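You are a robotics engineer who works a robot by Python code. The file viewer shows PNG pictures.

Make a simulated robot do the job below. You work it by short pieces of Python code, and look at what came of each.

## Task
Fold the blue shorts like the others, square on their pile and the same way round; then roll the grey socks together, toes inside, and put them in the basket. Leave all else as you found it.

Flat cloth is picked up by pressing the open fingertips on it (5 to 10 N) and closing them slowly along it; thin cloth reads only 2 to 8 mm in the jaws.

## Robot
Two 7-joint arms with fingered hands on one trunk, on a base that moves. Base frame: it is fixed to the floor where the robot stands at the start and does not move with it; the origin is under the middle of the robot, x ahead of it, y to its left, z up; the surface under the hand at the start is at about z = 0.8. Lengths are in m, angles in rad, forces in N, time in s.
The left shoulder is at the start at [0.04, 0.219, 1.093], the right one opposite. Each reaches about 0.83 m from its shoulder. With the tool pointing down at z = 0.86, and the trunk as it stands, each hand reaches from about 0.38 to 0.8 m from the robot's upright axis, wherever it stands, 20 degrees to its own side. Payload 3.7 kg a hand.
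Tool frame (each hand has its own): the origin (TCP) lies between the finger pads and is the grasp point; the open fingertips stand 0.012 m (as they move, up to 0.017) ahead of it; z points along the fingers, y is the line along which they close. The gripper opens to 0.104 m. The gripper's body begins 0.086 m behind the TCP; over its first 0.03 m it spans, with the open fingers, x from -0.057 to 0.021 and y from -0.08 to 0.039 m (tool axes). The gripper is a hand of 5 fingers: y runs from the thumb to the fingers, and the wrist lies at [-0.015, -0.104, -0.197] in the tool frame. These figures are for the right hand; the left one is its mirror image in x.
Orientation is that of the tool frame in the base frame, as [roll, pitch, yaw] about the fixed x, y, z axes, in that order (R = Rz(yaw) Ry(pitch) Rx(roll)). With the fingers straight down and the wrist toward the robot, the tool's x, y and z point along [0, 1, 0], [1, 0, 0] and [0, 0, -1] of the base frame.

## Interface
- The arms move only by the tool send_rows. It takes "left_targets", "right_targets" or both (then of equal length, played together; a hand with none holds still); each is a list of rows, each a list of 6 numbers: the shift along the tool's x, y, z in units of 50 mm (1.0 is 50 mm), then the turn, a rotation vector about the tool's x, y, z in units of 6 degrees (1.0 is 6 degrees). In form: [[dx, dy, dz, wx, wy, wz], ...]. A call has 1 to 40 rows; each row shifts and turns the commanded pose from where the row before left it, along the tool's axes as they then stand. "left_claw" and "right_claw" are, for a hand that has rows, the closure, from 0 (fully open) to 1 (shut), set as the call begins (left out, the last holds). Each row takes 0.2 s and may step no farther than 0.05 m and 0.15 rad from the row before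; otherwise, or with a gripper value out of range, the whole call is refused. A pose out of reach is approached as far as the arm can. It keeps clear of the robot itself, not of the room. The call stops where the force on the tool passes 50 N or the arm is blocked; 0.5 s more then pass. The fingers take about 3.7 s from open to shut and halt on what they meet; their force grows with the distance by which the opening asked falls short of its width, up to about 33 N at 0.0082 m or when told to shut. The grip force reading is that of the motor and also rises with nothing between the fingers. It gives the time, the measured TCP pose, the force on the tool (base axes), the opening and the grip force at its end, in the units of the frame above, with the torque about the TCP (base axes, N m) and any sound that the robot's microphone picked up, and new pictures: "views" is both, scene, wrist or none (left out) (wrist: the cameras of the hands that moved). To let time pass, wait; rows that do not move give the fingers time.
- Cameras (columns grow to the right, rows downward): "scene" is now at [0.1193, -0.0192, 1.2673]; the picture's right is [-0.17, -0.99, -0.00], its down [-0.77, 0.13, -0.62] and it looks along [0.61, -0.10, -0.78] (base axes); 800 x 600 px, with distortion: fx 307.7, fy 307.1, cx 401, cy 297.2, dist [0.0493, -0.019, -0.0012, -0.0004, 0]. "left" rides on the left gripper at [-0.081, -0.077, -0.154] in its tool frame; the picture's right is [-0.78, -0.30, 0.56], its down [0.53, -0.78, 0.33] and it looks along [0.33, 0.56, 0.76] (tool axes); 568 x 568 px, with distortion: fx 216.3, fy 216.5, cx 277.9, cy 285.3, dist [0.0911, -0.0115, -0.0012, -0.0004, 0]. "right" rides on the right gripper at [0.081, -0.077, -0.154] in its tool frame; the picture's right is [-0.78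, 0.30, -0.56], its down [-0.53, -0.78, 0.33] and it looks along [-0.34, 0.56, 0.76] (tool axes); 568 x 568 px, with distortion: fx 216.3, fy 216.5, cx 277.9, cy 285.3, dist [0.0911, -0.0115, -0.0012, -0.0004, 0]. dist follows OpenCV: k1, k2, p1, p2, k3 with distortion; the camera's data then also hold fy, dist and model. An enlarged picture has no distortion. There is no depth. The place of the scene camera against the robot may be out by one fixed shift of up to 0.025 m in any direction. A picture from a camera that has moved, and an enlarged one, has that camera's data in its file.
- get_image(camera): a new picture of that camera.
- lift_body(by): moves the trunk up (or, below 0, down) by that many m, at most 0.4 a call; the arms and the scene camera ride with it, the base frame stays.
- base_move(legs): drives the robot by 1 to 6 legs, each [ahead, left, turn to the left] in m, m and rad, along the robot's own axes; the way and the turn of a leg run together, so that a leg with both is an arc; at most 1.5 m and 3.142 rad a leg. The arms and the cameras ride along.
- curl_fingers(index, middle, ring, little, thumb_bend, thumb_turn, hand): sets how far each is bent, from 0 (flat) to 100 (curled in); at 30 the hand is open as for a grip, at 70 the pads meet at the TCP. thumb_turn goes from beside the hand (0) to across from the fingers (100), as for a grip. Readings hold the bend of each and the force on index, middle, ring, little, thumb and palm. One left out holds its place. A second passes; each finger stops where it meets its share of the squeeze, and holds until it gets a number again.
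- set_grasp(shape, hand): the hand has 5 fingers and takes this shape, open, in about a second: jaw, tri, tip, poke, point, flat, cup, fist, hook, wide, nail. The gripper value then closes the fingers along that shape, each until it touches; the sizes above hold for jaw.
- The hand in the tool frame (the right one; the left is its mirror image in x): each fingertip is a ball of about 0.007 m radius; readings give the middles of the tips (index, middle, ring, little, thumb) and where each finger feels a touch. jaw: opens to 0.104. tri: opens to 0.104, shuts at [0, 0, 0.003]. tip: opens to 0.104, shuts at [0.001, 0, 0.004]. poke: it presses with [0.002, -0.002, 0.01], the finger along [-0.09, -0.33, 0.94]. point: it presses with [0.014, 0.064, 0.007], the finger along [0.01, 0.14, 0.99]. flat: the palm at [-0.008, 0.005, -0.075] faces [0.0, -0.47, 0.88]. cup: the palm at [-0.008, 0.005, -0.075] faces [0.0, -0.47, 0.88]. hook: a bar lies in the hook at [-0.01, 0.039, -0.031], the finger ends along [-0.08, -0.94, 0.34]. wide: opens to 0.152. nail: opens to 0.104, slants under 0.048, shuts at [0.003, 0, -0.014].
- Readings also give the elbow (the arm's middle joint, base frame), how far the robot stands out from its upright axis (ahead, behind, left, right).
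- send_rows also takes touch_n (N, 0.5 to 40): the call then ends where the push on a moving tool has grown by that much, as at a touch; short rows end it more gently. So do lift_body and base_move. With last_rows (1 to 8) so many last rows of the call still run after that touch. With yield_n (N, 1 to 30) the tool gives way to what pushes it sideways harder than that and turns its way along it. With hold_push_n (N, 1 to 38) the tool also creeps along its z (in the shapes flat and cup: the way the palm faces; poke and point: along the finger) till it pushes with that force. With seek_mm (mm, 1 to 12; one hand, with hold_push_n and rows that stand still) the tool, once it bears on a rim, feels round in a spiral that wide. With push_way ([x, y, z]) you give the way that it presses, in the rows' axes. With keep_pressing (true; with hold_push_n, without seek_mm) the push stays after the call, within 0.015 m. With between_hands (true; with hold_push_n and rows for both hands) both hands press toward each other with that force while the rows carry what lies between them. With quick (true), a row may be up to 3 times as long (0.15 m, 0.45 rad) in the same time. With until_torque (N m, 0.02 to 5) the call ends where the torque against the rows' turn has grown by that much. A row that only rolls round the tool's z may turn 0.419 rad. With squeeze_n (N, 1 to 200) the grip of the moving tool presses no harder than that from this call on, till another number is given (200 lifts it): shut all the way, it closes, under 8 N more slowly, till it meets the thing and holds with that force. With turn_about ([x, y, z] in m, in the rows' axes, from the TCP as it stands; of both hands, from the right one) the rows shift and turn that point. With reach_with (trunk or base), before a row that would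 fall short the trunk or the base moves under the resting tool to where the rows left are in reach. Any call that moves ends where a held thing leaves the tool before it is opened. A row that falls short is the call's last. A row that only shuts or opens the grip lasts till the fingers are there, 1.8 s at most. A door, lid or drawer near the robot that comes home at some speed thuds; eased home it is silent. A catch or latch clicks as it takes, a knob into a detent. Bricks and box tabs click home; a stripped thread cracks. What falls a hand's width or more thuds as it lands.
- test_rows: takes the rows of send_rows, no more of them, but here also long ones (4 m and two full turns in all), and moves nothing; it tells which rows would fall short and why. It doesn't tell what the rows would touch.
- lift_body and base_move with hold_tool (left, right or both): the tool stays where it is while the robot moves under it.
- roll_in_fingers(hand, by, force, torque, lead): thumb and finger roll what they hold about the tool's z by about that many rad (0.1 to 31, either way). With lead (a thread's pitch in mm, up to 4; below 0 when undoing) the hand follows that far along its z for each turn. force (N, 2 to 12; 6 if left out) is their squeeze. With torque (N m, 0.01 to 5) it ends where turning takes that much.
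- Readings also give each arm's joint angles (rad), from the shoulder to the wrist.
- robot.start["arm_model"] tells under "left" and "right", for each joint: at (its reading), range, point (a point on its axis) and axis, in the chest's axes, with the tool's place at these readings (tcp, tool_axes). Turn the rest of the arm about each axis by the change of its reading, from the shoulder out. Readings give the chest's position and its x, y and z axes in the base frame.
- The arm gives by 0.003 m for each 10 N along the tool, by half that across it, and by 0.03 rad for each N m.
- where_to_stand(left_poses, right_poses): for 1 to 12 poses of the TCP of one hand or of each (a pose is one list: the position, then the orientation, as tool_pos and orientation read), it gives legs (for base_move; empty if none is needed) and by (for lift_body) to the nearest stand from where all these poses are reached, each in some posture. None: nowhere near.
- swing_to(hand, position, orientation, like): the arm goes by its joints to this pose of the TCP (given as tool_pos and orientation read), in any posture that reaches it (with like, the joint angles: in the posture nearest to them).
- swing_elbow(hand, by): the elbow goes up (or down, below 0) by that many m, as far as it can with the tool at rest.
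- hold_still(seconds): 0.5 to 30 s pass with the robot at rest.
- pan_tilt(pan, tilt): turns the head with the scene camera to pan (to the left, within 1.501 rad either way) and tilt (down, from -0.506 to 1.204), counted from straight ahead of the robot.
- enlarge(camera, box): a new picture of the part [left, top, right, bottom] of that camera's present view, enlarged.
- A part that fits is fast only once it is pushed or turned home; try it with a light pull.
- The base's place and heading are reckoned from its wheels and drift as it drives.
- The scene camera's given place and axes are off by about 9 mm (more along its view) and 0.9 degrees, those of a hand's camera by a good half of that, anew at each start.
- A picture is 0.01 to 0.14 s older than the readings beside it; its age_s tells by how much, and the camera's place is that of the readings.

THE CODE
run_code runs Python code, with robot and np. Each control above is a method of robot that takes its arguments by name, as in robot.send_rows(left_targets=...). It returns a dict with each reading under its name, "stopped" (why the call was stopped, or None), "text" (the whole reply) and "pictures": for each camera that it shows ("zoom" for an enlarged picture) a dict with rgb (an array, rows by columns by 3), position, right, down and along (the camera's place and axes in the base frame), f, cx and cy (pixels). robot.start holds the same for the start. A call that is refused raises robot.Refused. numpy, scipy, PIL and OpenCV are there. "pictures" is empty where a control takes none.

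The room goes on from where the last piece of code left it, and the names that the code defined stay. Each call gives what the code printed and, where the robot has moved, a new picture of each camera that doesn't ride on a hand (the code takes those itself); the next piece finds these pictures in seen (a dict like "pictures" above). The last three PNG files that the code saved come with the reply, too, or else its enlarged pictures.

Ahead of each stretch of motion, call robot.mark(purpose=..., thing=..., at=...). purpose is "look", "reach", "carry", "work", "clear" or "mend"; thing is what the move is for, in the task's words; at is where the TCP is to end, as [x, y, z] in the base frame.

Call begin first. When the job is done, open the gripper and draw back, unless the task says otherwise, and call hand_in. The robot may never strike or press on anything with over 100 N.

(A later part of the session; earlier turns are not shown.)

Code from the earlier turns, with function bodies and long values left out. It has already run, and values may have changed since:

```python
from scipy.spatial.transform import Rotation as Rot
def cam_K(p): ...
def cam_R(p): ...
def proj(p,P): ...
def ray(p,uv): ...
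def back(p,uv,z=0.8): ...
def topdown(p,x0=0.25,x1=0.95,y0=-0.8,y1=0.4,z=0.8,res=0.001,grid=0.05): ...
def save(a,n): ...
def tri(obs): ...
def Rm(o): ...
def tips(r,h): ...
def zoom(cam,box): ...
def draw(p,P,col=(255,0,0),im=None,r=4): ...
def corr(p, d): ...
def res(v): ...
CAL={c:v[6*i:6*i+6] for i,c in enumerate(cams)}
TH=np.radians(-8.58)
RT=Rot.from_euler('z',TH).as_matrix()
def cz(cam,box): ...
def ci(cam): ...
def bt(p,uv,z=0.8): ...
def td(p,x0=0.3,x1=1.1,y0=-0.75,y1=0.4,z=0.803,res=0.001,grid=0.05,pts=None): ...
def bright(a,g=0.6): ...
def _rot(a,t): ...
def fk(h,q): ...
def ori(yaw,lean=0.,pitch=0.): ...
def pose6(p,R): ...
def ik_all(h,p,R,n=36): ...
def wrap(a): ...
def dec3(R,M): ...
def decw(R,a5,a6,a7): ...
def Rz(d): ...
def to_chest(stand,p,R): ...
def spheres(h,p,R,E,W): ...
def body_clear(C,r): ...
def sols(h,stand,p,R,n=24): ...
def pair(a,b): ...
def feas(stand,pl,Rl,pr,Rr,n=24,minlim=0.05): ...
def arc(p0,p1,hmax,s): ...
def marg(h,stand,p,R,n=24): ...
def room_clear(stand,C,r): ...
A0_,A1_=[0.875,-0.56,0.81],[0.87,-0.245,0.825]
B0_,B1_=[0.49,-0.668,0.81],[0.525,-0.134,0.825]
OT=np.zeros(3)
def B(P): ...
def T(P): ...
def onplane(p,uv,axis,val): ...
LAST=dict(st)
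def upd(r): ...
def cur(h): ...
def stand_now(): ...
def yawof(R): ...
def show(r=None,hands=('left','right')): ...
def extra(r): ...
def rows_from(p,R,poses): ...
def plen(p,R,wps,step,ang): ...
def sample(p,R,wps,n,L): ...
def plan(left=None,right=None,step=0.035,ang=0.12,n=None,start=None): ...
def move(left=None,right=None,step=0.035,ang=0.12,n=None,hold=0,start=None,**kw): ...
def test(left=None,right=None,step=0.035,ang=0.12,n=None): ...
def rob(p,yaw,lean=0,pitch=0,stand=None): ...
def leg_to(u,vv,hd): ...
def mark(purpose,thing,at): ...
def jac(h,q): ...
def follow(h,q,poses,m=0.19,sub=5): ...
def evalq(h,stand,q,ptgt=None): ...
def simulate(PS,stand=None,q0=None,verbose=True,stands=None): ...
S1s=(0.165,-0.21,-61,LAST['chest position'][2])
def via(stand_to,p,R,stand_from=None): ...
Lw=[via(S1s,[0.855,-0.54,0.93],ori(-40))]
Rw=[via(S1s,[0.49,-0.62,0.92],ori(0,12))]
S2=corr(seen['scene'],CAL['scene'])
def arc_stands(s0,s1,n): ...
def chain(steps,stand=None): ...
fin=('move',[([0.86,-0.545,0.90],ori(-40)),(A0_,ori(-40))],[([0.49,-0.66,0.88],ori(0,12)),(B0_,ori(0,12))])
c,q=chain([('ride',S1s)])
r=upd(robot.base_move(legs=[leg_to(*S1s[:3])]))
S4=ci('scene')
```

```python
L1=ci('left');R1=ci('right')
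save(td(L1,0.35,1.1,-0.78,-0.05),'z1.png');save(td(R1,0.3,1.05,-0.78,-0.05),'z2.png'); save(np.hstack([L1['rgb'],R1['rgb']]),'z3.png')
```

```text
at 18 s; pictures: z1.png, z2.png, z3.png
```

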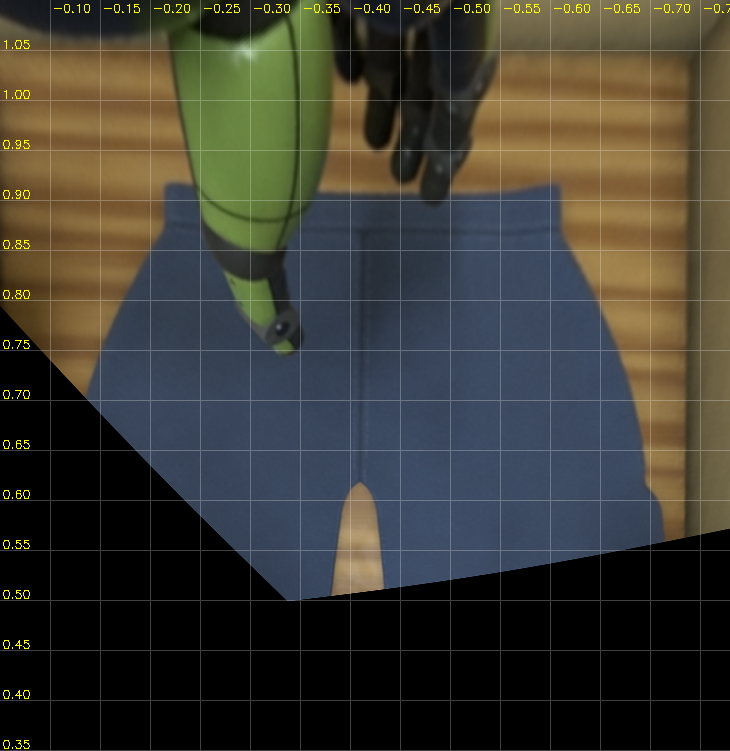

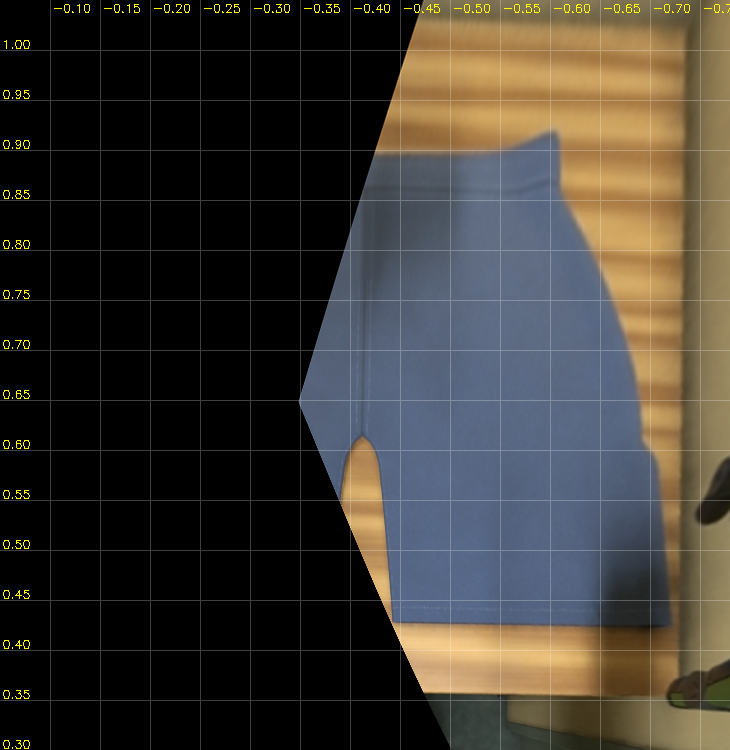

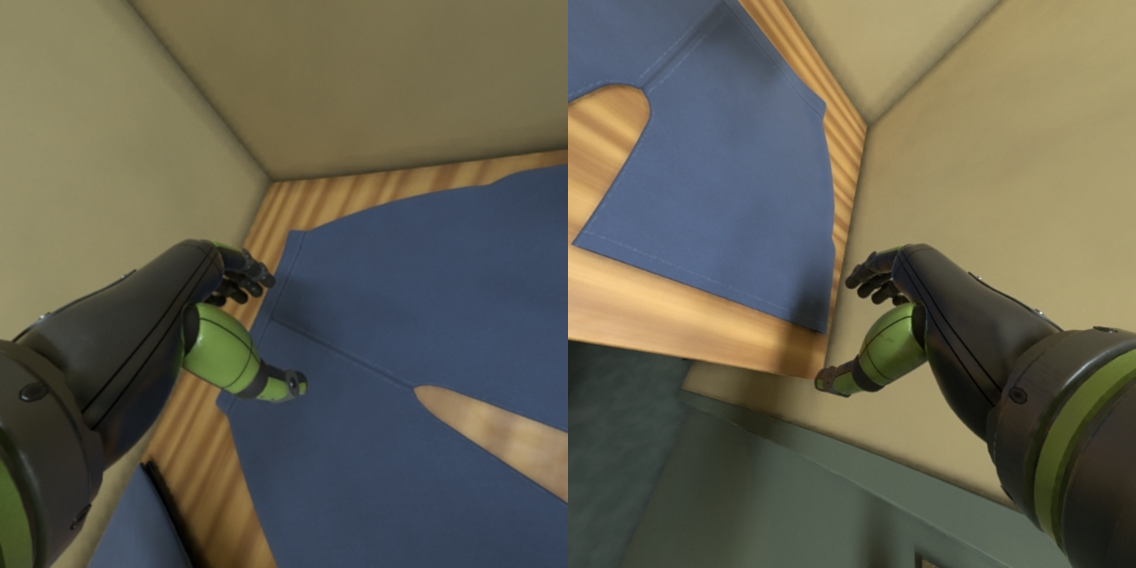

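```python
def rereg(true,got):
    global RT,OT,TH
    a=np.array(true,float)[:,:2]; g=B(np.c_[np.array(got,float)[:,:2],np.zeros(len(got))])[:,:2]
    H=(a-a.mean(0)).T@(g-g.mean(0)); th=np.arctan2(H[0,1]-H[1,0],H[0,0]+H[1,1])
    TH=th; RT=Rot.from_euler('z',TH).as_matrix(); OT=np.r_[g.mean(0)-RT[:2,:2]@a.mean(0),0]
    print('TH',np.degrees(TH),'OT',OT,'res',np.abs(a@RT[:2,:2].T+OT[:2]-g).max())
rereg([(0.625,-0.401),(0.439,-0.434),(0.92,-0.600),(0.92,-0.203),(0.439,-0.716)],[(0.615,-0.411),(0.428,-0.443),(0.908,-0.612),(0.912,-0.215),(0.425,-0.724)])
oL,oR=ori(-45),ori(20,20)
pL=np.array([0.868,-0.553,0.836]); pR=np.array([0.497,-0.672,0.82])-oR[:,2]*0.018
Lw=[([0.845,-0.535,0.90],oL),(pL,oL)]; Rw=[([0.48,-0.645,0.89],oR),(pR,oR)]
chain([('move',Lw,Rw)]); tt=test(Lw,Rw)
```

```text
TH -9.08565763192127 OT [-0.0074 -0.0033  0.    ] res 0.000811034925409293
move
  sim left  room 0.140 body 0.165 lim 0.46 err 0.000 E [ 0.652 -0.218  1.039] q [ 0.92  0.67 -0.68  0.92  0.7  -0.98  0.35]
  sim right room 0.033 body 0.091 lim 0.50 err 0.000 E [ 0.095 -0.582  0.999] q [ 0.91  0.18 -1.02  1.29  0.92 -1.   -0.68]
  sim pair 0.213
8 rows: every row is in reach
left fingertips at the last pose, as now bent (base frame): [[0.783, -0.726, 0.834], [0.797, -0.716, 0.833], [0.81, -0.708, 0.837], [0.824, -0.699, 0.851], [0.733, -0.648, 0.834]]
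right fingertips at the last pose, as now bent (base frame): [[0.419, -0.725, 0.833], [0.422, -0.741, 0.838], [0.425, -0.755, 0.847], [0.428, -0.764, 0.866], [0.328, -0.748, 0.835]]
at 18 s; pictures: scene
```

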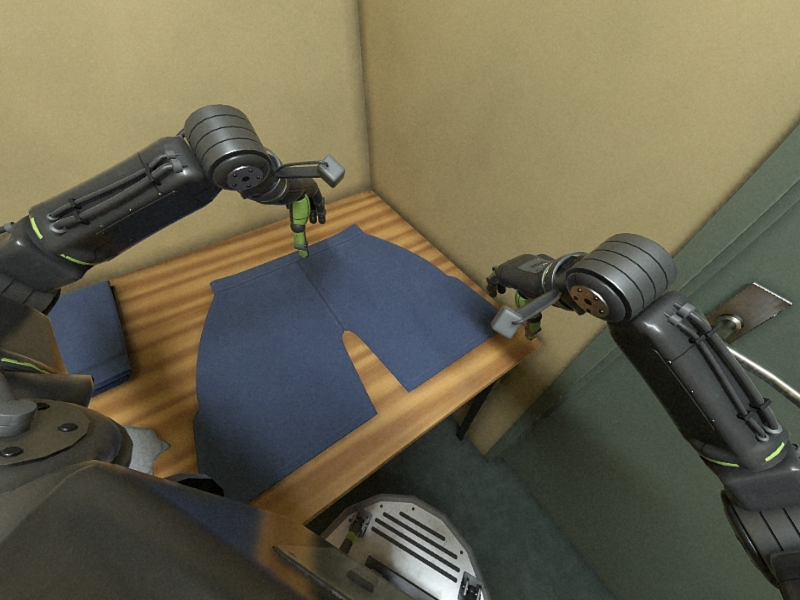

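```python
mark('reach','blue shorts',pR)
r=move(Lw,Rw); show(r); extra(r)
def ttips(h): return T(tips(LAST,h))
print(ttips('left'),ttips('right'),sep='\n')
def hands(name='z1.png',box={'left':[130,170,430,470],'right':[130,170,430,470]},hs=('left','right')):
    Z=[cz(h,box[h]) for h in hs]; save(np.hstack([bright(z['rgb'],0.75) for z in Z]),name); return Z
Z=hands()
```

```text
stopped: None t 20.5
left p [ 0.8661 -0.5528  0.8367] yaw -45 z [ 0.  0. -1.] F [ 0.  -0.1  0. ] w 0.0771 gf 0.1 ff [0.1, 0.1, 0.0, 0.0, 0.1, 0.0] 
    elbow [ 0.652 -0.213  1.035] q [0.89, 0.682, -0.646, 0.986, 0.679, -1.007, 0.372]
right p [ 0.4939 -0.6657  0.8382] yaw 20 z [ 0.12 -0.32 -0.94] F [-0.1 -0.3 -0.6] w 0.0775 gf 0.1 ff [0.0, 0.0, 0.0, 0.0, 0.0, 0.0] 
    elbow [ 0.09  -0.585  0.997] q [0.909, 0.19, -1.018, 1.326, 0.908, -1.009, -0.656]
stand [  0.173  -0.199 -60.414   1.182]
left joints allow a turn about the tool's z of: [0.698, -1.222]
right joints allow a turn about the tool's z of: [1.396, -1.222]
stops so far: 1
[[ 0.8946 -0.5892  0.8333]
 [ 0.9066 -0.5773  0.8334]
 [ 0.9176 -0.566   0.837 ]
 [ 0.9303 -0.5565  0.8502]
 [ 0.8324 -0.5193  0.8334]]
[[ 0.5353 -0.6456  0.8338]
 [ 0.5413 -0.6615  0.8382]
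 [ 0.5462 -0.6731  0.8469]
 [ 0.5514 -0.6826  0.8663]
 [ 0.4501 -0.6828  0.8354]]
at 21 s; pictures: scene, z1.png
```

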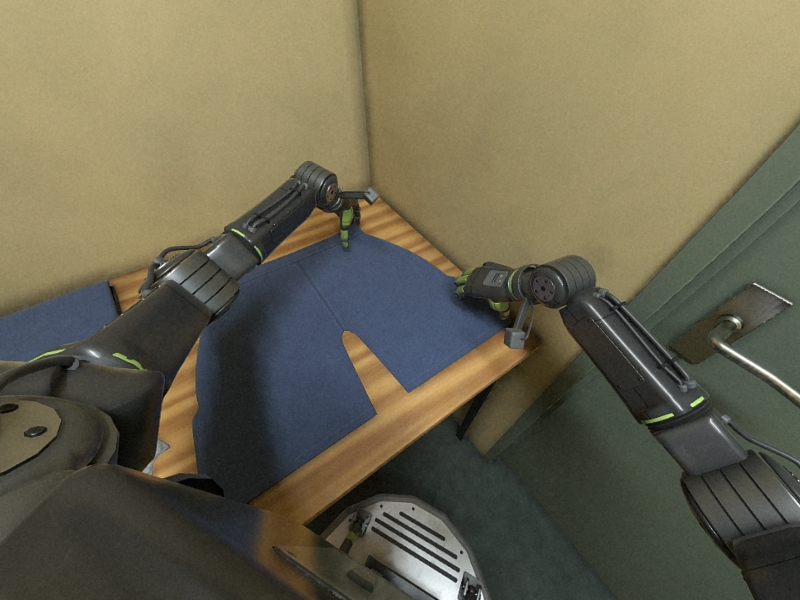

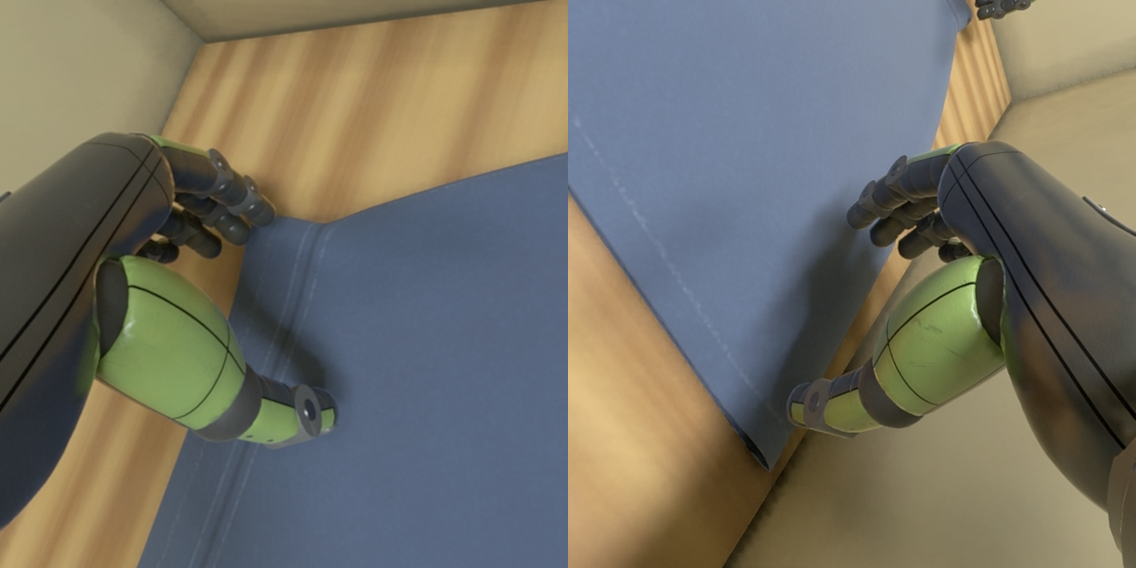

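```python
save(np.hstack([td(Z[0],0.75,1.0,-0.68,-0.45,z=0.806,res=0.0005,pts=ttips('left')),td(Z[1],0.38,0.63,-0.76,-0.53,z=0.805,res=0.0005,pts=ttips('right'))]),'z2.png')
Z6=[[0.]*6]
mark('reach','blue shorts',[0.497,-0.672,0.815])
r=upd(robot.send_rows(left_targets=Z6*10,right_targets=Z6*10,hold_push_n=7)); show(r); extra(r)
print(ttips('left'),ttips('right'),sep='\n')
Z=hands()
```

```text
stopped: None t 23.0
left p [ 0.8668 -0.5536  0.8119] yaw -45 z [ 0.01 -0.   -1.  ] F [-0.1  1.   5.6] w 0.0768 gf 0.1 ff [0.0, 0.1, 0.0, 0.1, 0.1, 0.0] 
    elbow [ 0.646 -0.218  1.027] q [0.869, 0.651, -0.646, 0.916, 0.665, -0.932, 0.356]
right p [ 0.4975 -0.6758  0.8108] yaw 20 z [ 0.12 -0.32 -0.94] F [-1.3  0.7  3.2] w 0.0794 gf 0.0 ff [0.0, 0.0, 0.0, 0.1, 0.0, 0.1] 
    elbow [ 0.097 -0.579  0.992] q [0.892, 0.162, -1.021, 1.211, 0.934, -0.934, -0.744]
stand [  0.173  -0.199 -60.414   1.182]
left joints allow a turn about the tool's z of: [0.698, -1.047]
right joints allow a turn about the tool's z of: [1.396, -0.873]
stops so far: 1
[[ 0.8953 -0.59    0.809 ]
 [ 0.9073 -0.5782  0.809 ]
 [ 0.9183 -0.5669  0.8126]
 [ 0.931  -0.5572  0.8258]
 [ 0.8332 -0.5201  0.8081]]
[[ 0.5398 -0.6561  0.806 ]
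 [ 0.5449 -0.6715  0.811 ]
 [ 0.5498 -0.6831  0.8198]
 [ 0.5549 -0.6925  0.8392]
 [ 0.4538 -0.693   0.8077]]
at 23 s; pictures: scene, z2.png, z1.png
```

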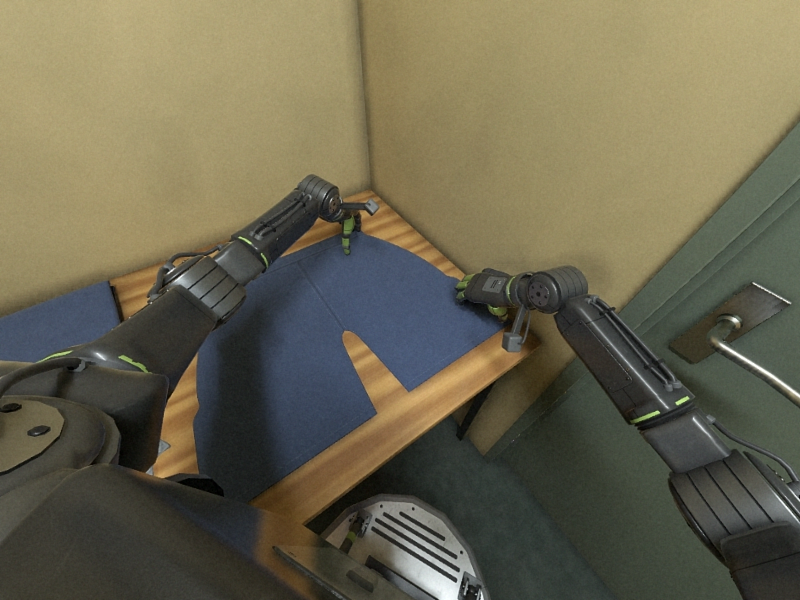

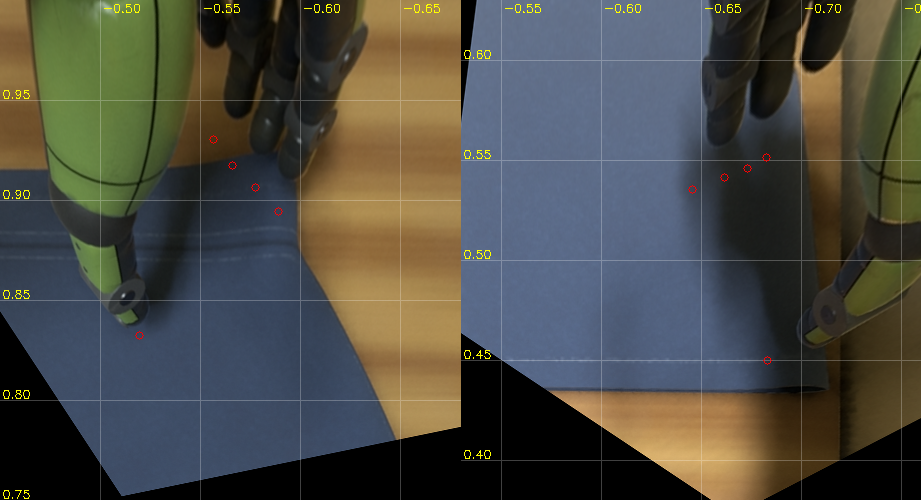

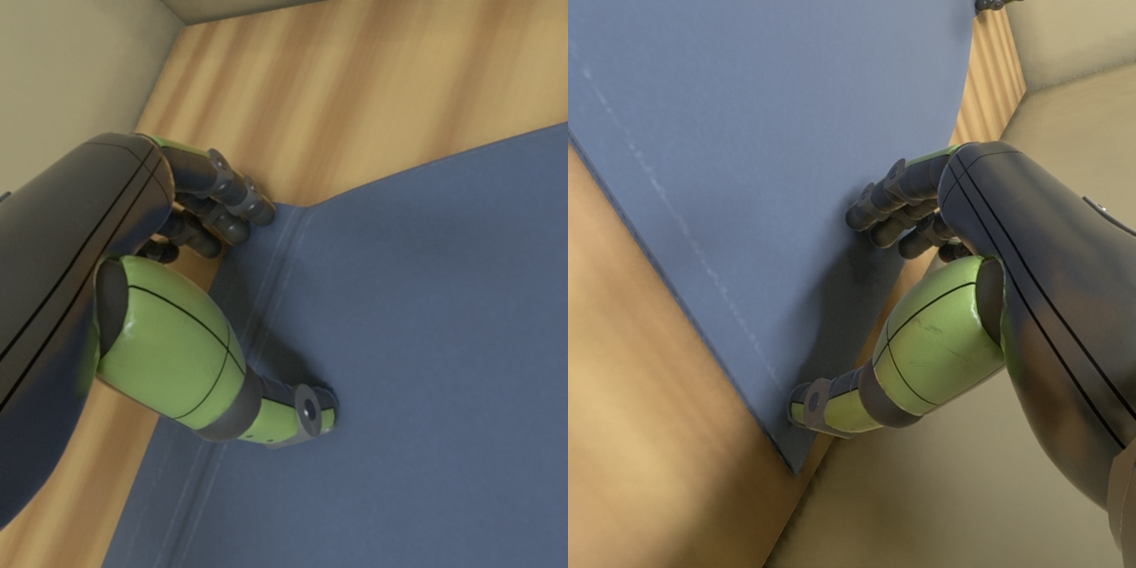

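```python
r=upd(robot.send_rows(left_targets=Z6*4,right_targets=Z6*4,hold_push_n=7)); show(r)
mark('reach','blue shorts',[0.525,-0.665,0.812])
n=12
r=upd(robot.send_rows(left_targets=[[0,-0.026/n/0.05,0,0,0,0]]*n+Z6*4,right_targets=[[0,0.026/n/0.05,0,0,0,0]]*n+Z6*4,hold_push_n=7,left_claw=1.0,right_claw=1.0)); show(r); extra(r)
print(ttips('left'),ttips('right'),sep='\n')
Z=hands()
```

```text
stopped: None t 24.2
left p [ 0.8669 -0.5536  0.8119] yaw -45 z [ 0.01 -0.01 -1.  ] F [-0.3  0.5  6.3] w 0.0783 gf 0.0 ff [0.0, 0.0, 0.0, 0.1, 0.0, 0.1] 
    elbow [ 0.646 -0.218  1.027] q [0.869, 0.649, -0.646, 0.915, 0.663, -0.927, 0.356]
right p [ 0.498  -0.6764  0.8102] yaw 20 z [ 0.13 -0.32 -0.94] F [-1.9  1.2  6.6] w 0.0787 gf 0.0 ff [1.5, 0.0, 0.0, 0.0, 0.1, 0.0] 
    elbow [ 0.098 -0.577  0.992] q [0.892, 0.161, -1.019, 1.203, 0.939, -0.927, -0.752]
stand [  0.173  -0.199 -60.414   1.182]
stopped: None t 27.9
left p [ 0.8479 -0.5359  0.8121] yaw -45 z [ 0. -0. -1.] F [-1.4  0.9  7.5] w 0.0004 gf 29.3 ff [0.0, 0.0, 0.0, 0.1, 0.0, 0.1] 
    elbow [ 0.649 -0.189  1.018] q [0.778, 0.719, -0.63, 1.1, 0.649, -0.986, 0.447]
right p [ 0.524  -0.6678  0.8107] yaw 20 z [ 0.13 -0.32 -0.94] F [-0.2 -0.4  6.9] w 0.0049 gf 32.8 ff [0.1, 0.1, 0.1, 0.0, 0.1, 0.0] 
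    elbow [ 0.122 -0.571  0.997] q [0.915, 0.08, -1.03, 1.114, 0.916, -0.909, -0.749]
stand [  0.173  -0.199 -60.414   1.182]
left joints allow a turn about the tool's z of: [0.873, -1.396]
right joints allow a turn about the tool's z of: [1.222, -0.698]
stops so far: 1
[[ 0.8451 -0.5415  0.8079]
 [ 0.8567 -0.5302  0.8085]
 [ 0.868  -0.5162  0.8118]
 [ 0.8797 -0.5069  0.8238]
 [ 0.8359 -0.5237  0.8082]]
[[ 0.5435 -0.656   0.806 ]
 [ 0.5295 -0.6799  0.8101]
 [ 0.5386 -0.6904  0.8206]
 [ 0.5441 -0.6987  0.8371]
 [ 0.5272 -0.6596  0.8107]]
at 28 s; pictures: scene, z1.png
```

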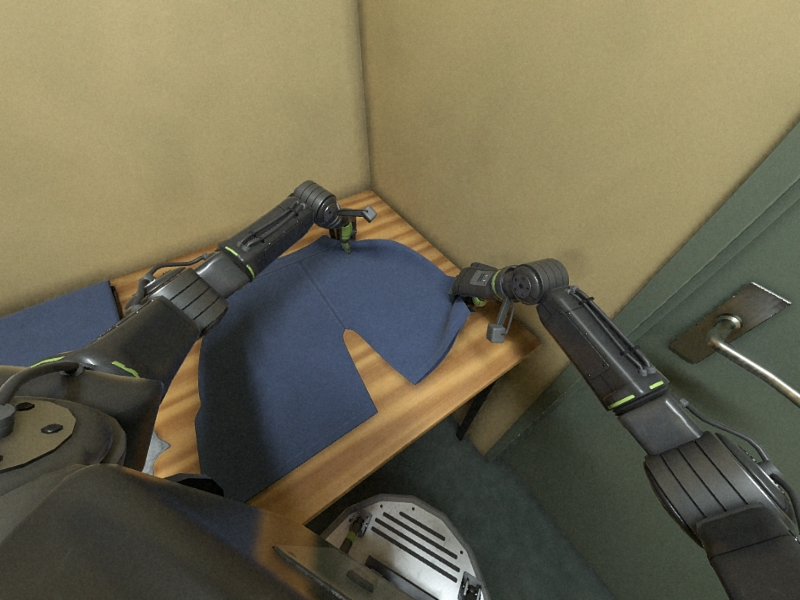

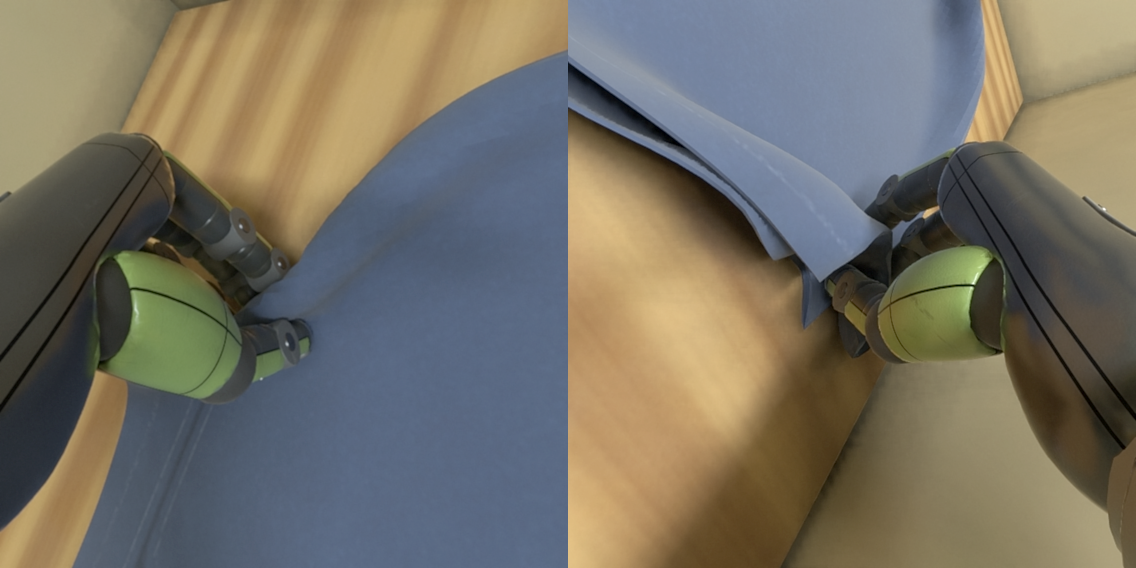

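```python
def fL(a):
    t=a/180; c,s=np.cos(np.radians(a)),np.sin(np.radians(a))
    return np.array([0.846-0.004*t,-0.401-0.132*c,0.814+0.012*t+0.10*s]),ori(-45-50*t,-12*t,25*t)
def fR(a):
    t=a/180; c,s=np.cos(np.radians(a)),np.sin(np.radians(a))
    return np.array([0.527+0.008*t,-0.401-0.264*c,0.813+0.012*t+0.22*s]),ori(20+80*t,20-30*t,-10*t)
S2s=(0.18,-0.15,-27,LAST['chest position'][2])
c,q=chain([('move',[fL(a) for a in(15,30,50,70,90)],[fR(a) for a in(15,30,50,70,90)]),('hold',S2s),('move',[fL(a) for a in(110,130,150,165,180)],[fR(a) for a in(110,130,150,165,180)])])
mark('work','blue shorts',fR(90)[0])
r=move([fL(12),fL(25)],[fR(12),fR(25)],step=0.02); show(r); extra(r)
Z=hands()
```

```text
move
  sim left  room 0.134 body 0.172 lim 1.00 err 0.000 E [ 0.673 -0.001  1.129] q [ 0.31  1.41 -0.45  1.66  1.28 -0.59  0.01]
  sim right room 0.024 body 0.078 lim 0.18 err 0.000 E [ 0.227 -0.56   1.134] q [ 1.38 -0.22 -1.13  1.34  1.53 -1.48 -0.64]
  sim pair 0.115
hold
  sim left  room 0.160 body 0.118 lim 0.63 err 0.000 E [ 0.597 -0.049  1.058] q [ 1.12  0.23 -0.81  0.88  1.05 -0.89 -0.45]
  sim right room 0.035 body 0.087 lim 0.25 err 0.000 E [ 0.275 -0.625  1.105] q [ 1.24  0.59 -0.92  1.89  1.54 -1.52 -0.35]
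  sim pair 0.115
move
  sim left  room 0.091 body 0.123 lim 0.69 err 0.000 E [0.579 0.027 1.005] q [ 0.87  0.41 -0.51  0.71  1.73 -1.1  -1.67]
  sim right room 0.050 body 0.057 lim 0.19 err 0.000 E [ 0.393 -0.406  1.034] q [ 1.05 -0.21 -1.41  1.17  1.48 -1.43 -0.87]
  sim pair 0.079
stopped: None t 30.1
left p [ 0.8449 -0.5192  0.8533] yaw -52 z [ 0.06 -0.03 -1.  ] F [-0.6 -0.4 -0.5] w 0.0 gf 32.8 ff [0.1, 0.1, 0.0, 0.0, 0.0, 0.1] 
    elbow [ 0.663 -0.15   1.029] q [0.724, 0.845, -0.595, 1.307, 0.728, -1.005, 0.372]
right p [ 0.5276 -0.6407  0.9022] yaw 30 z [ 0.11 -0.24 -0.96] F [ 0.4  0.1 -1.1] w 0.0042 gf 33.1 ff [0.1, 0.1, 0.0, 0.0, 0.0, 0.0] 
    elbow [ 0.14  -0.591  1.04 ] q [1.072, 0.059, -0.981, 1.185, 1.11, -1.197, -0.815]
stand [  0.173  -0.199 -60.414   1.182]
left joints allow a turn about the tool's z of: [1.047, -1.745]
right joints allow a turn about the tool's z of: [1.92, -0.698]
stops so far: 1
at 30 s; pictures: scene, z1.png
```

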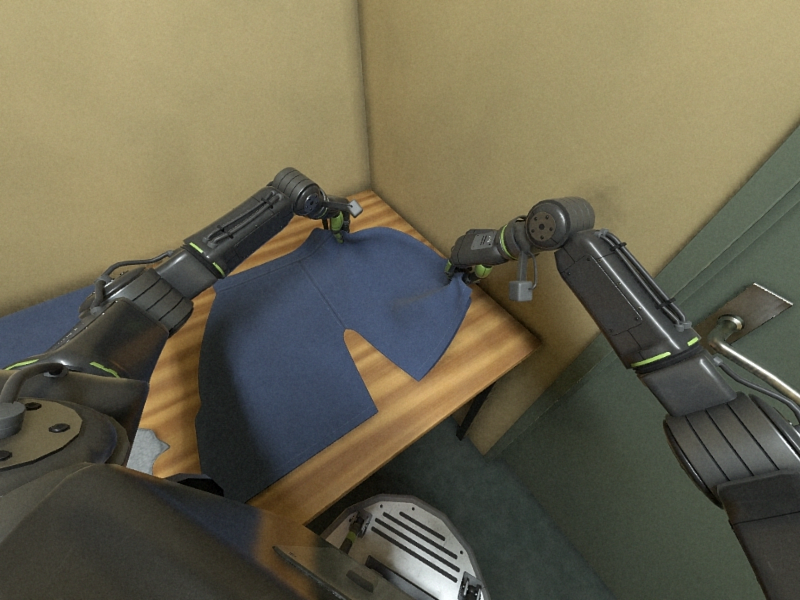

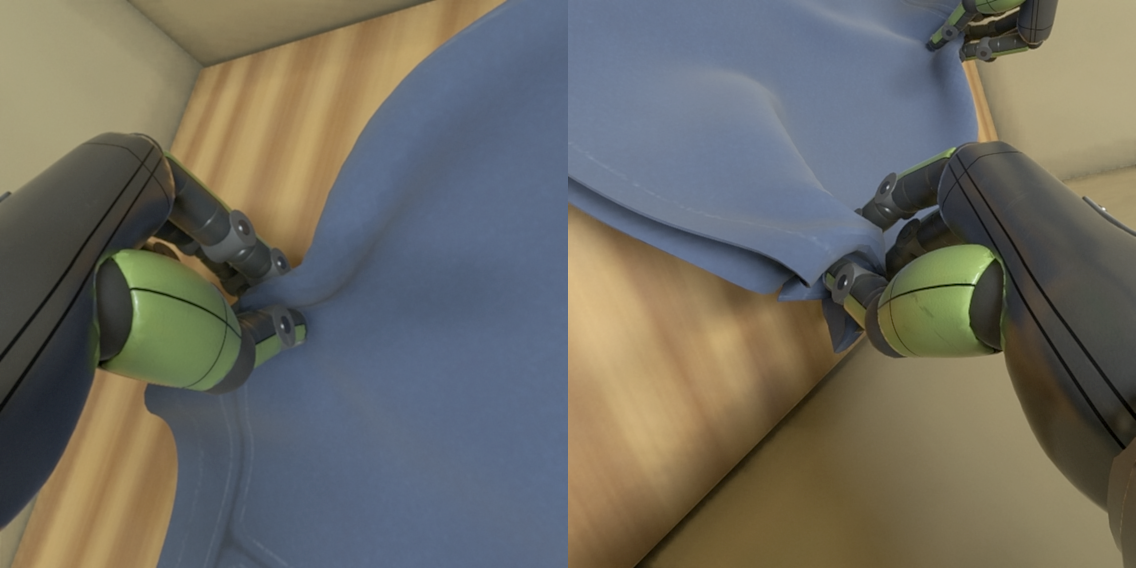

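```python
for S2s in ((0.18,-0.12,-32,1.182),(0.18,-0.09,-35,1.182)):
    c,q=chain([('move',[fL(a) for a in(45,65,85)],[fR(a) for a in(45,65,85)]),('hold',S2s),('move',[fL(a) for a in(110,130,150,165,180)],[fR(a) for a in(110,130,150,165,180)])])
r=move([fL(a) for a in(45,65,85)],[fR(a) for a in(45,65,85)],step=0.025); show(r); extra(r)
Z=hands(box={'left':[0,0,568,568],'right':[0,0,568,568]})
```

```text
move
  sim left  room 0.159 body 0.189 lim 1.01 err 0.000 E [ 0.673 -0.012  1.111] q [ 0.36  1.34 -0.44  1.65  1.2  -0.67  0.06]
  sim right room 0.036 body 0.079 lim 0.19 err 0.000 E [ 0.223 -0.559  1.114] q [ 1.31 -0.21 -1.03  1.34  1.42 -1.55 -0.66]
  sim pair 0.117
hold
  sim left  room 0.161 body 0.119 lim 0.64 err 0.000 E [ 0.606 -0.054  1.062] q [ 1.13  0.24 -0.8   0.85  0.98 -0.88 -0.35]
  sim right room 0.075 body 0.084 lim 0.25 err 0.000 E [ 0.25  -0.585  1.083] q [ 1.16  0.5  -0.79  1.75  1.47 -1.63 -0.51]
  sim pair 0.117
move
  sim left  room 0.091 body 0.125 lim 0.70 err 0.000 E [0.588 0.048 0.997] q [ 0.8   0.48 -0.49  0.81  1.72 -1.04 -1.6 ]
  sim right room 0.087 body 0.056 lim 0.16 err 0.000 E [ 0.376 -0.388  1.044] q [ 1.09 -0.24 -1.45  1.12  1.53 -1.44 -0.97]
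  sim pair 0.093
move
  sim left  room 0.159 body 0.189 lim 1.01 err 0.000 E [ 0.673 -0.012  1.111] q [ 0.36  1.34 -0.44  1.65  1.2  -0.67  0.06]
  sim right room 0.036 body 0.079 lim 0.19 err 0.000 E [ 0.223 -0.559  1.114] q [ 1.31 -0.21 -1.03  1.34  1.42 -1.55 -0.66]
  sim pair 0.117
hold
  sim left  room 0.161 body 0.119 lim 0.63 err 0.000 E [ 0.609 -0.051  1.067] q [ 1.15  0.23 -0.79  0.79  0.96 -0.86 -0.34]
  sim right room 0.097 body 0.084 lim 0.25 err 0.000 E [ 0.236 -0.554  1.089] q [ 1.19  0.47 -0.8   1.64  1.49 -1.64 -0.63]
  sim pair 0.117
move
  sim left  room 0.091 body 0.125 lim 0.69 err 0.000 E [0.595 0.061 0.995] q [ 0.79  0.49 -0.48  0.83  1.71 -1.   -1.56]
  sim right room 0.116 body 0.057 lim 0.17 err 0.000 E [ 0.361 -0.368  1.041] q [ 1.07 -0.23 -1.42  1.1   1.52 -1.49 -1.04]
  sim pair 0.103
stopped: None t 33.5
left p [ 0.8448 -0.4117  0.9197] yaw -70 z [ 0.16 -0.15 -0.98] F [-0.9 -0.  -0.2] w 0.0 gf 33.5 ff [0.0, 0.0, 0.0, 0.0, 0.0, 0.0] 
    elbow [ 0.674 -0.012  1.119] q [0.339, 1.363, -0.431, 1.67, 1.199, -0.668, 0.087]
right p [ 0.5298 -0.4228  1.0375] yaw 58 z [ 0.04 -0.12 -0.99] F [ 1.  -0.3 -1.1] w 0.0038 gf 33.0 ff [0.1, 0.0, 0.0, 0.0, 0.1, 0.1] 
    elbow [ 0.206 -0.587  1.172] q [1.52, -0.119, -1.299, 1.361, 1.707, -1.316, -0.642]
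stand [  0.173  -0.199 -60.414   1.182]
left joints allow a turn about the tool's z of: [2.618, -1.92]
right joints allow a turn about the tool's z of: [2.094, -0.698]
stops so far: 1
at 34 s; pictures: scene, z1.png
```

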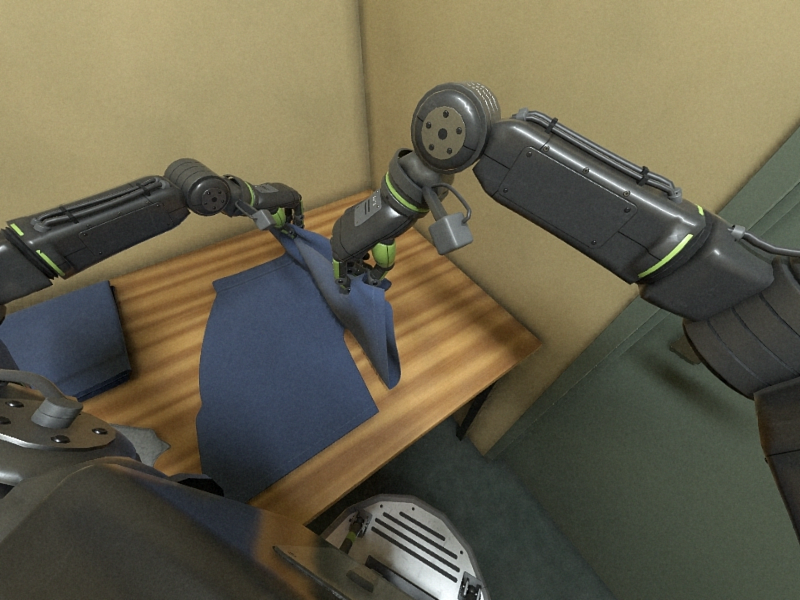

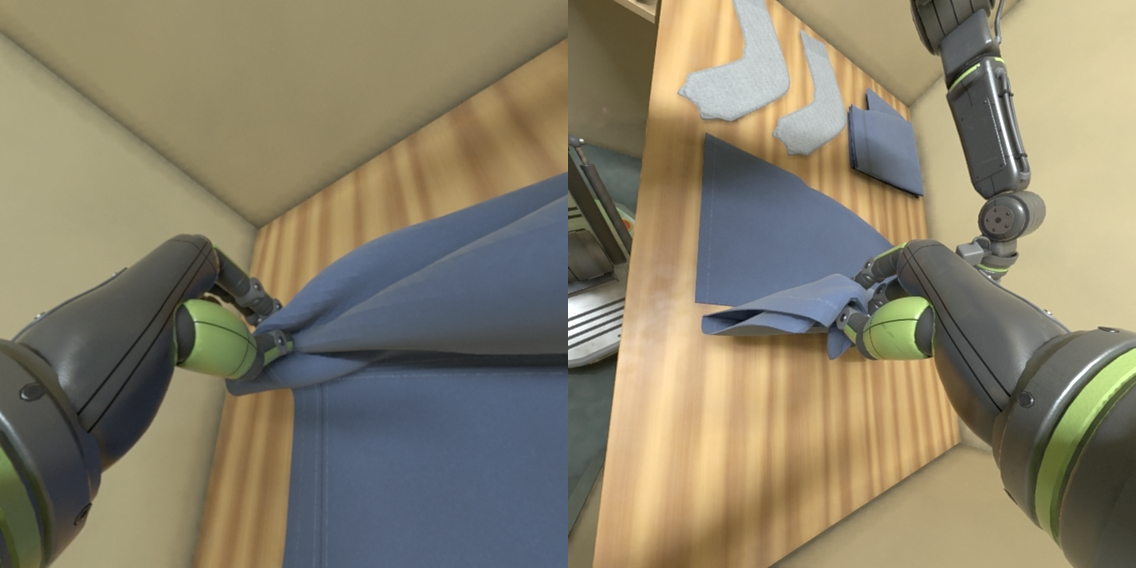

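```python
S2s=(0.175,-0.10,-35,1.182)
c,q=chain([('hold',S2s),('move',[fL(a) for a in(110,130,150,165,180)],[fR(a) for a in(110,130,150,165,180)])])
r=upd(robot.base_move(legs=[leg_to(*S2s[:3])],hold_tool='both')); show(r); extra(r)
Z=hands(box={'left':[0,0,568,568],'right':[0,0,568,568]})
S5=ci('scene'); save(td(S5),'td.png')
```

```text
hold
  sim left  room 0.162 body 0.122 lim 0.65 err 0.000 E [ 0.607 -0.054  1.066] q [ 1.14  0.25 -0.78  0.81  0.96 -0.87 -0.35]
  sim right room 0.067 body 0.097 lim 0.34 err 0.000 E [ 0.214 -0.588  1.158] q [ 1.45  0.59 -1.21  1.64  1.73 -1.36 -0.62]
  sim pair 0.117
move
  sim left  room 0.091 body 0.127 lim 0.71 err 0.000 E [0.592 0.054 0.997] q [ 0.79  0.5  -0.46  0.81  1.72 -1.02 -1.58]
  sim right room 0.081 body 0.063 lim 0.14 err 0.000 E [ 0.369 -0.375  1.068] q [ 1.18 -0.27 -1.57  1.05  1.69 -1.38 -1.05]
  sim pair 0.098
stopped: None t 39.2
left p [ 0.847  -0.4057  0.9198] yaw -69 z [ 0.17 -0.15 -0.97] F [-1.2  0.  -0.1] w 0.0 gf 32.6 ff [0.0, 0.0, 0.1, 0.0, 0.0, 0.0] 
    elbow [ 0.608 -0.043  1.059] q [1.115, 0.274, -0.757, 0.88, 0.934, -0.895, -0.316]
right p [ 0.5325 -0.4197  1.0373] yaw 58 z [ 0.04 -0.12 -0.99] F [ 0.9 -0.2 -1.1] w 0.0038 gf 32.9 ff [0.0, 0.0, 0.0, 0.0, 0.1, 0.0] 
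    elbow [ 0.217 -0.591  1.157] q [1.454, 0.592, -1.203, 1.669, 1.726, -1.354, -0.597]
stand [  0.174  -0.099 -34.516   1.182]
stops so far: 1
at 40 s; pictures: scene, z1.png, td.png
```

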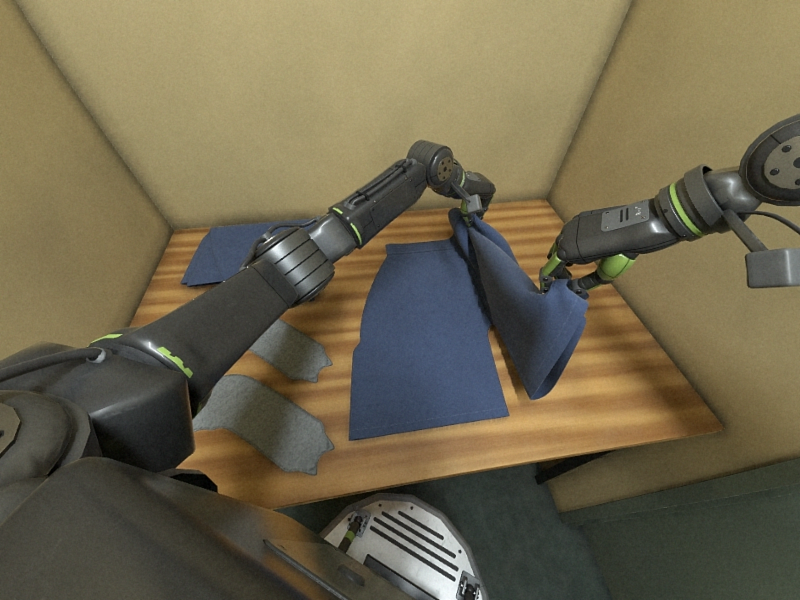

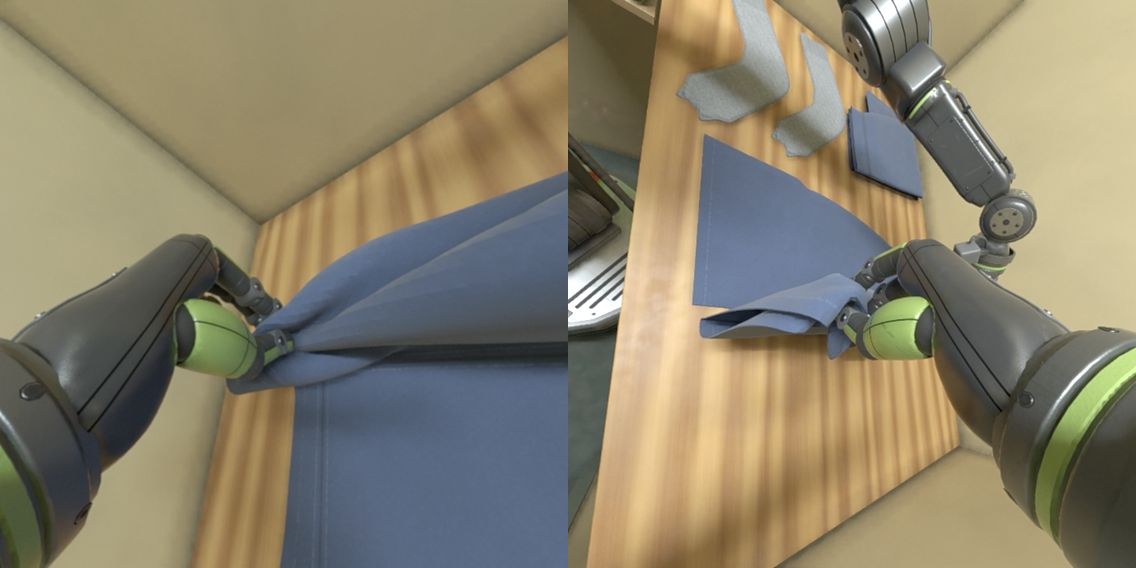

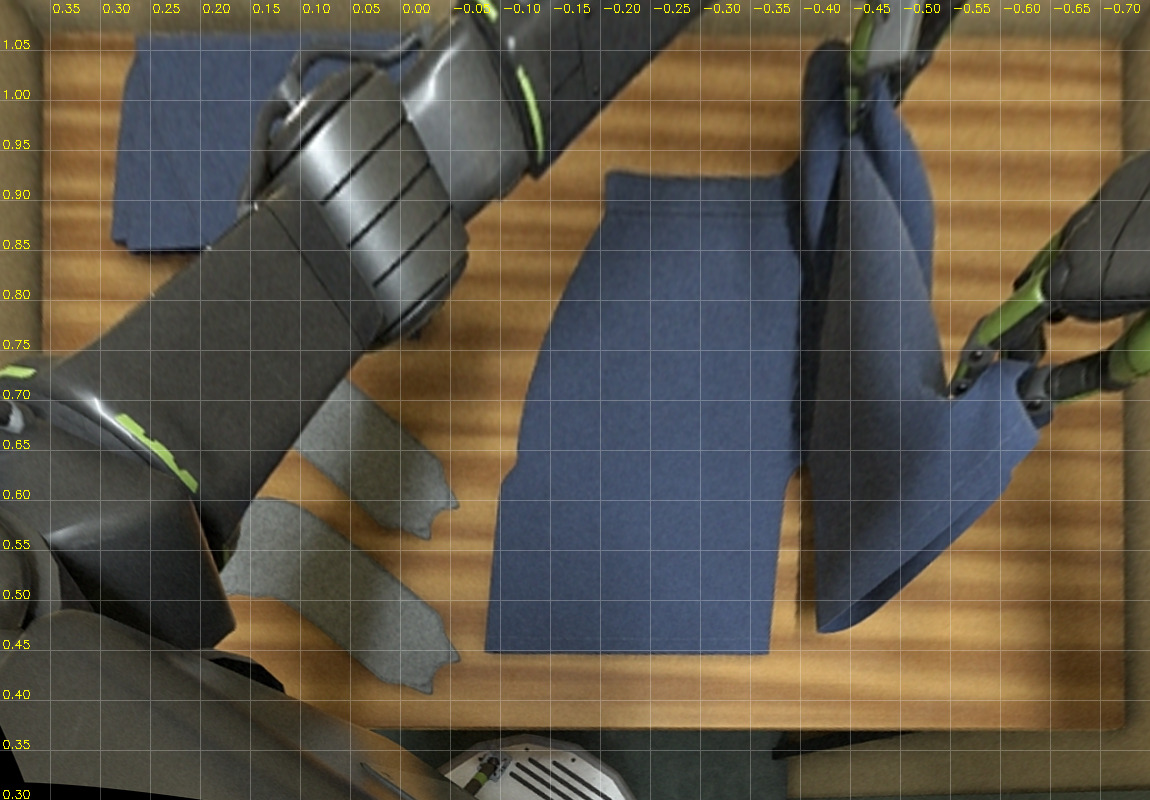

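```python
rereg([(0.439,-0.085),(0.438,-0.367),(0.366,-0.724),(0.92,-0.203)],[(0.447,-0.085),(0.446,-0.368),(0.372,-0.725),(0.927,-0.205)])
def fL(a):
    t=a/180; c,s=np.cos(np.radians(a)),np.sin(np.radians(a))
    return np.array([0.842,-0.401-0.135*c,0.814+0.016*t+0.10*s]),ori(-45-50*t,-12*t,12+26*max(0,2*t-1))
def fR(a):
    t=a/180; c,s=np.cos(np.radians(a)),np.sin(np.radians(a))
    return np.array([0.527+0.006*t,-0.401-0.262*c,0.813+0.014*t+0.22*s]),ori(20+80*t,20-30*t,-10*t)
A=(105,120,135,150)
c,q=chain([('move',[fL(a) for a in A],[fR(a) for a in A]),('move',[fL(165),fL(180)],[fR(165),fR(180)])])
mark('work','blue shorts',fR(180)[0])
r=move([fL(a) for a in A],[fR(a) for a in A],step=0.025); show(r); extra(r)
FULL={'left':[0,0,568,568],'right':[0,0,568,568]}
Z=hands(box=FULL)
S6=cz('scene',[280,130,700,480]); save(bright(S6['rgb'],0.75),'z2.png')
```

```text
TH -9.23286759588571 OT [ 0.0007 -0.0042  0.    ] res 0.0007550054129630279
move
  sim left  room 0.121 body 0.126 lim 0.70 err 0.000 E [0.58  0.065 0.996] q [ 0.78  0.51 -0.43  0.97  1.65 -0.92 -1.33]
  sim right room 0.085 body 0.096 lim 0.37 err 0.000 E [ 0.347 -0.45   1.114] q [ 1.34 -0.03 -1.42  1.42  1.71 -1.35 -0.7 ]
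  sim pair 0.107
move
  sim left  room 0.064 body 0.131 lim 0.79 err 0.000 E [0.59  0.021 1.015] q [ 0.9   0.4  -0.29  0.4   1.88 -1.22 -1.98]
  sim right room 0.140 body 0.065 lim 0.14 err 0.000 E [ 0.365 -0.374  1.075] q [ 1.21 -0.26 -1.59  1.03  1.73 -1.36 -1.07]
  sim pair 0.084
stopped: None t 42.5
left p [ 0.841  -0.2814  0.8763] yaw -92 z [ 0.18 -0.48 -0.86] F [-4.5  1.8  0.4] w 0.0 gf 33.2 ff [0.0, 0.0, 0.1, 0.0, 0.0, 0.0] 
    elbow [0.579 0.072 0.992] q [0.75, 0.538, -0.426, 1.042, 1.641, -0.915, -1.3]
right p [ 0.5337 -0.1728  0.9338] yaw 87 z [-0.1  -0.14 -0.98] F [ 3.8 -1.8 -1.2] w 0.0038 gf 33.4 ff [0.0, 0.0, 0.0, 0.0, 0.0, 0.0] 
    elbow [ 0.35  -0.455  1.121] q [1.37, -0.03, -1.452, 1.438, 1.726, -1.323, -0.67]
stand [  0.166  -0.098 -34.369   1.181]
left joints allow a turn about the tool's z of: [0.698, -0.524]
right joints allow a turn about the tool's z of: [2.443, -0.873]
stops so far: 1
at 43 s; pictures: scene, z1.png, z2.png
```

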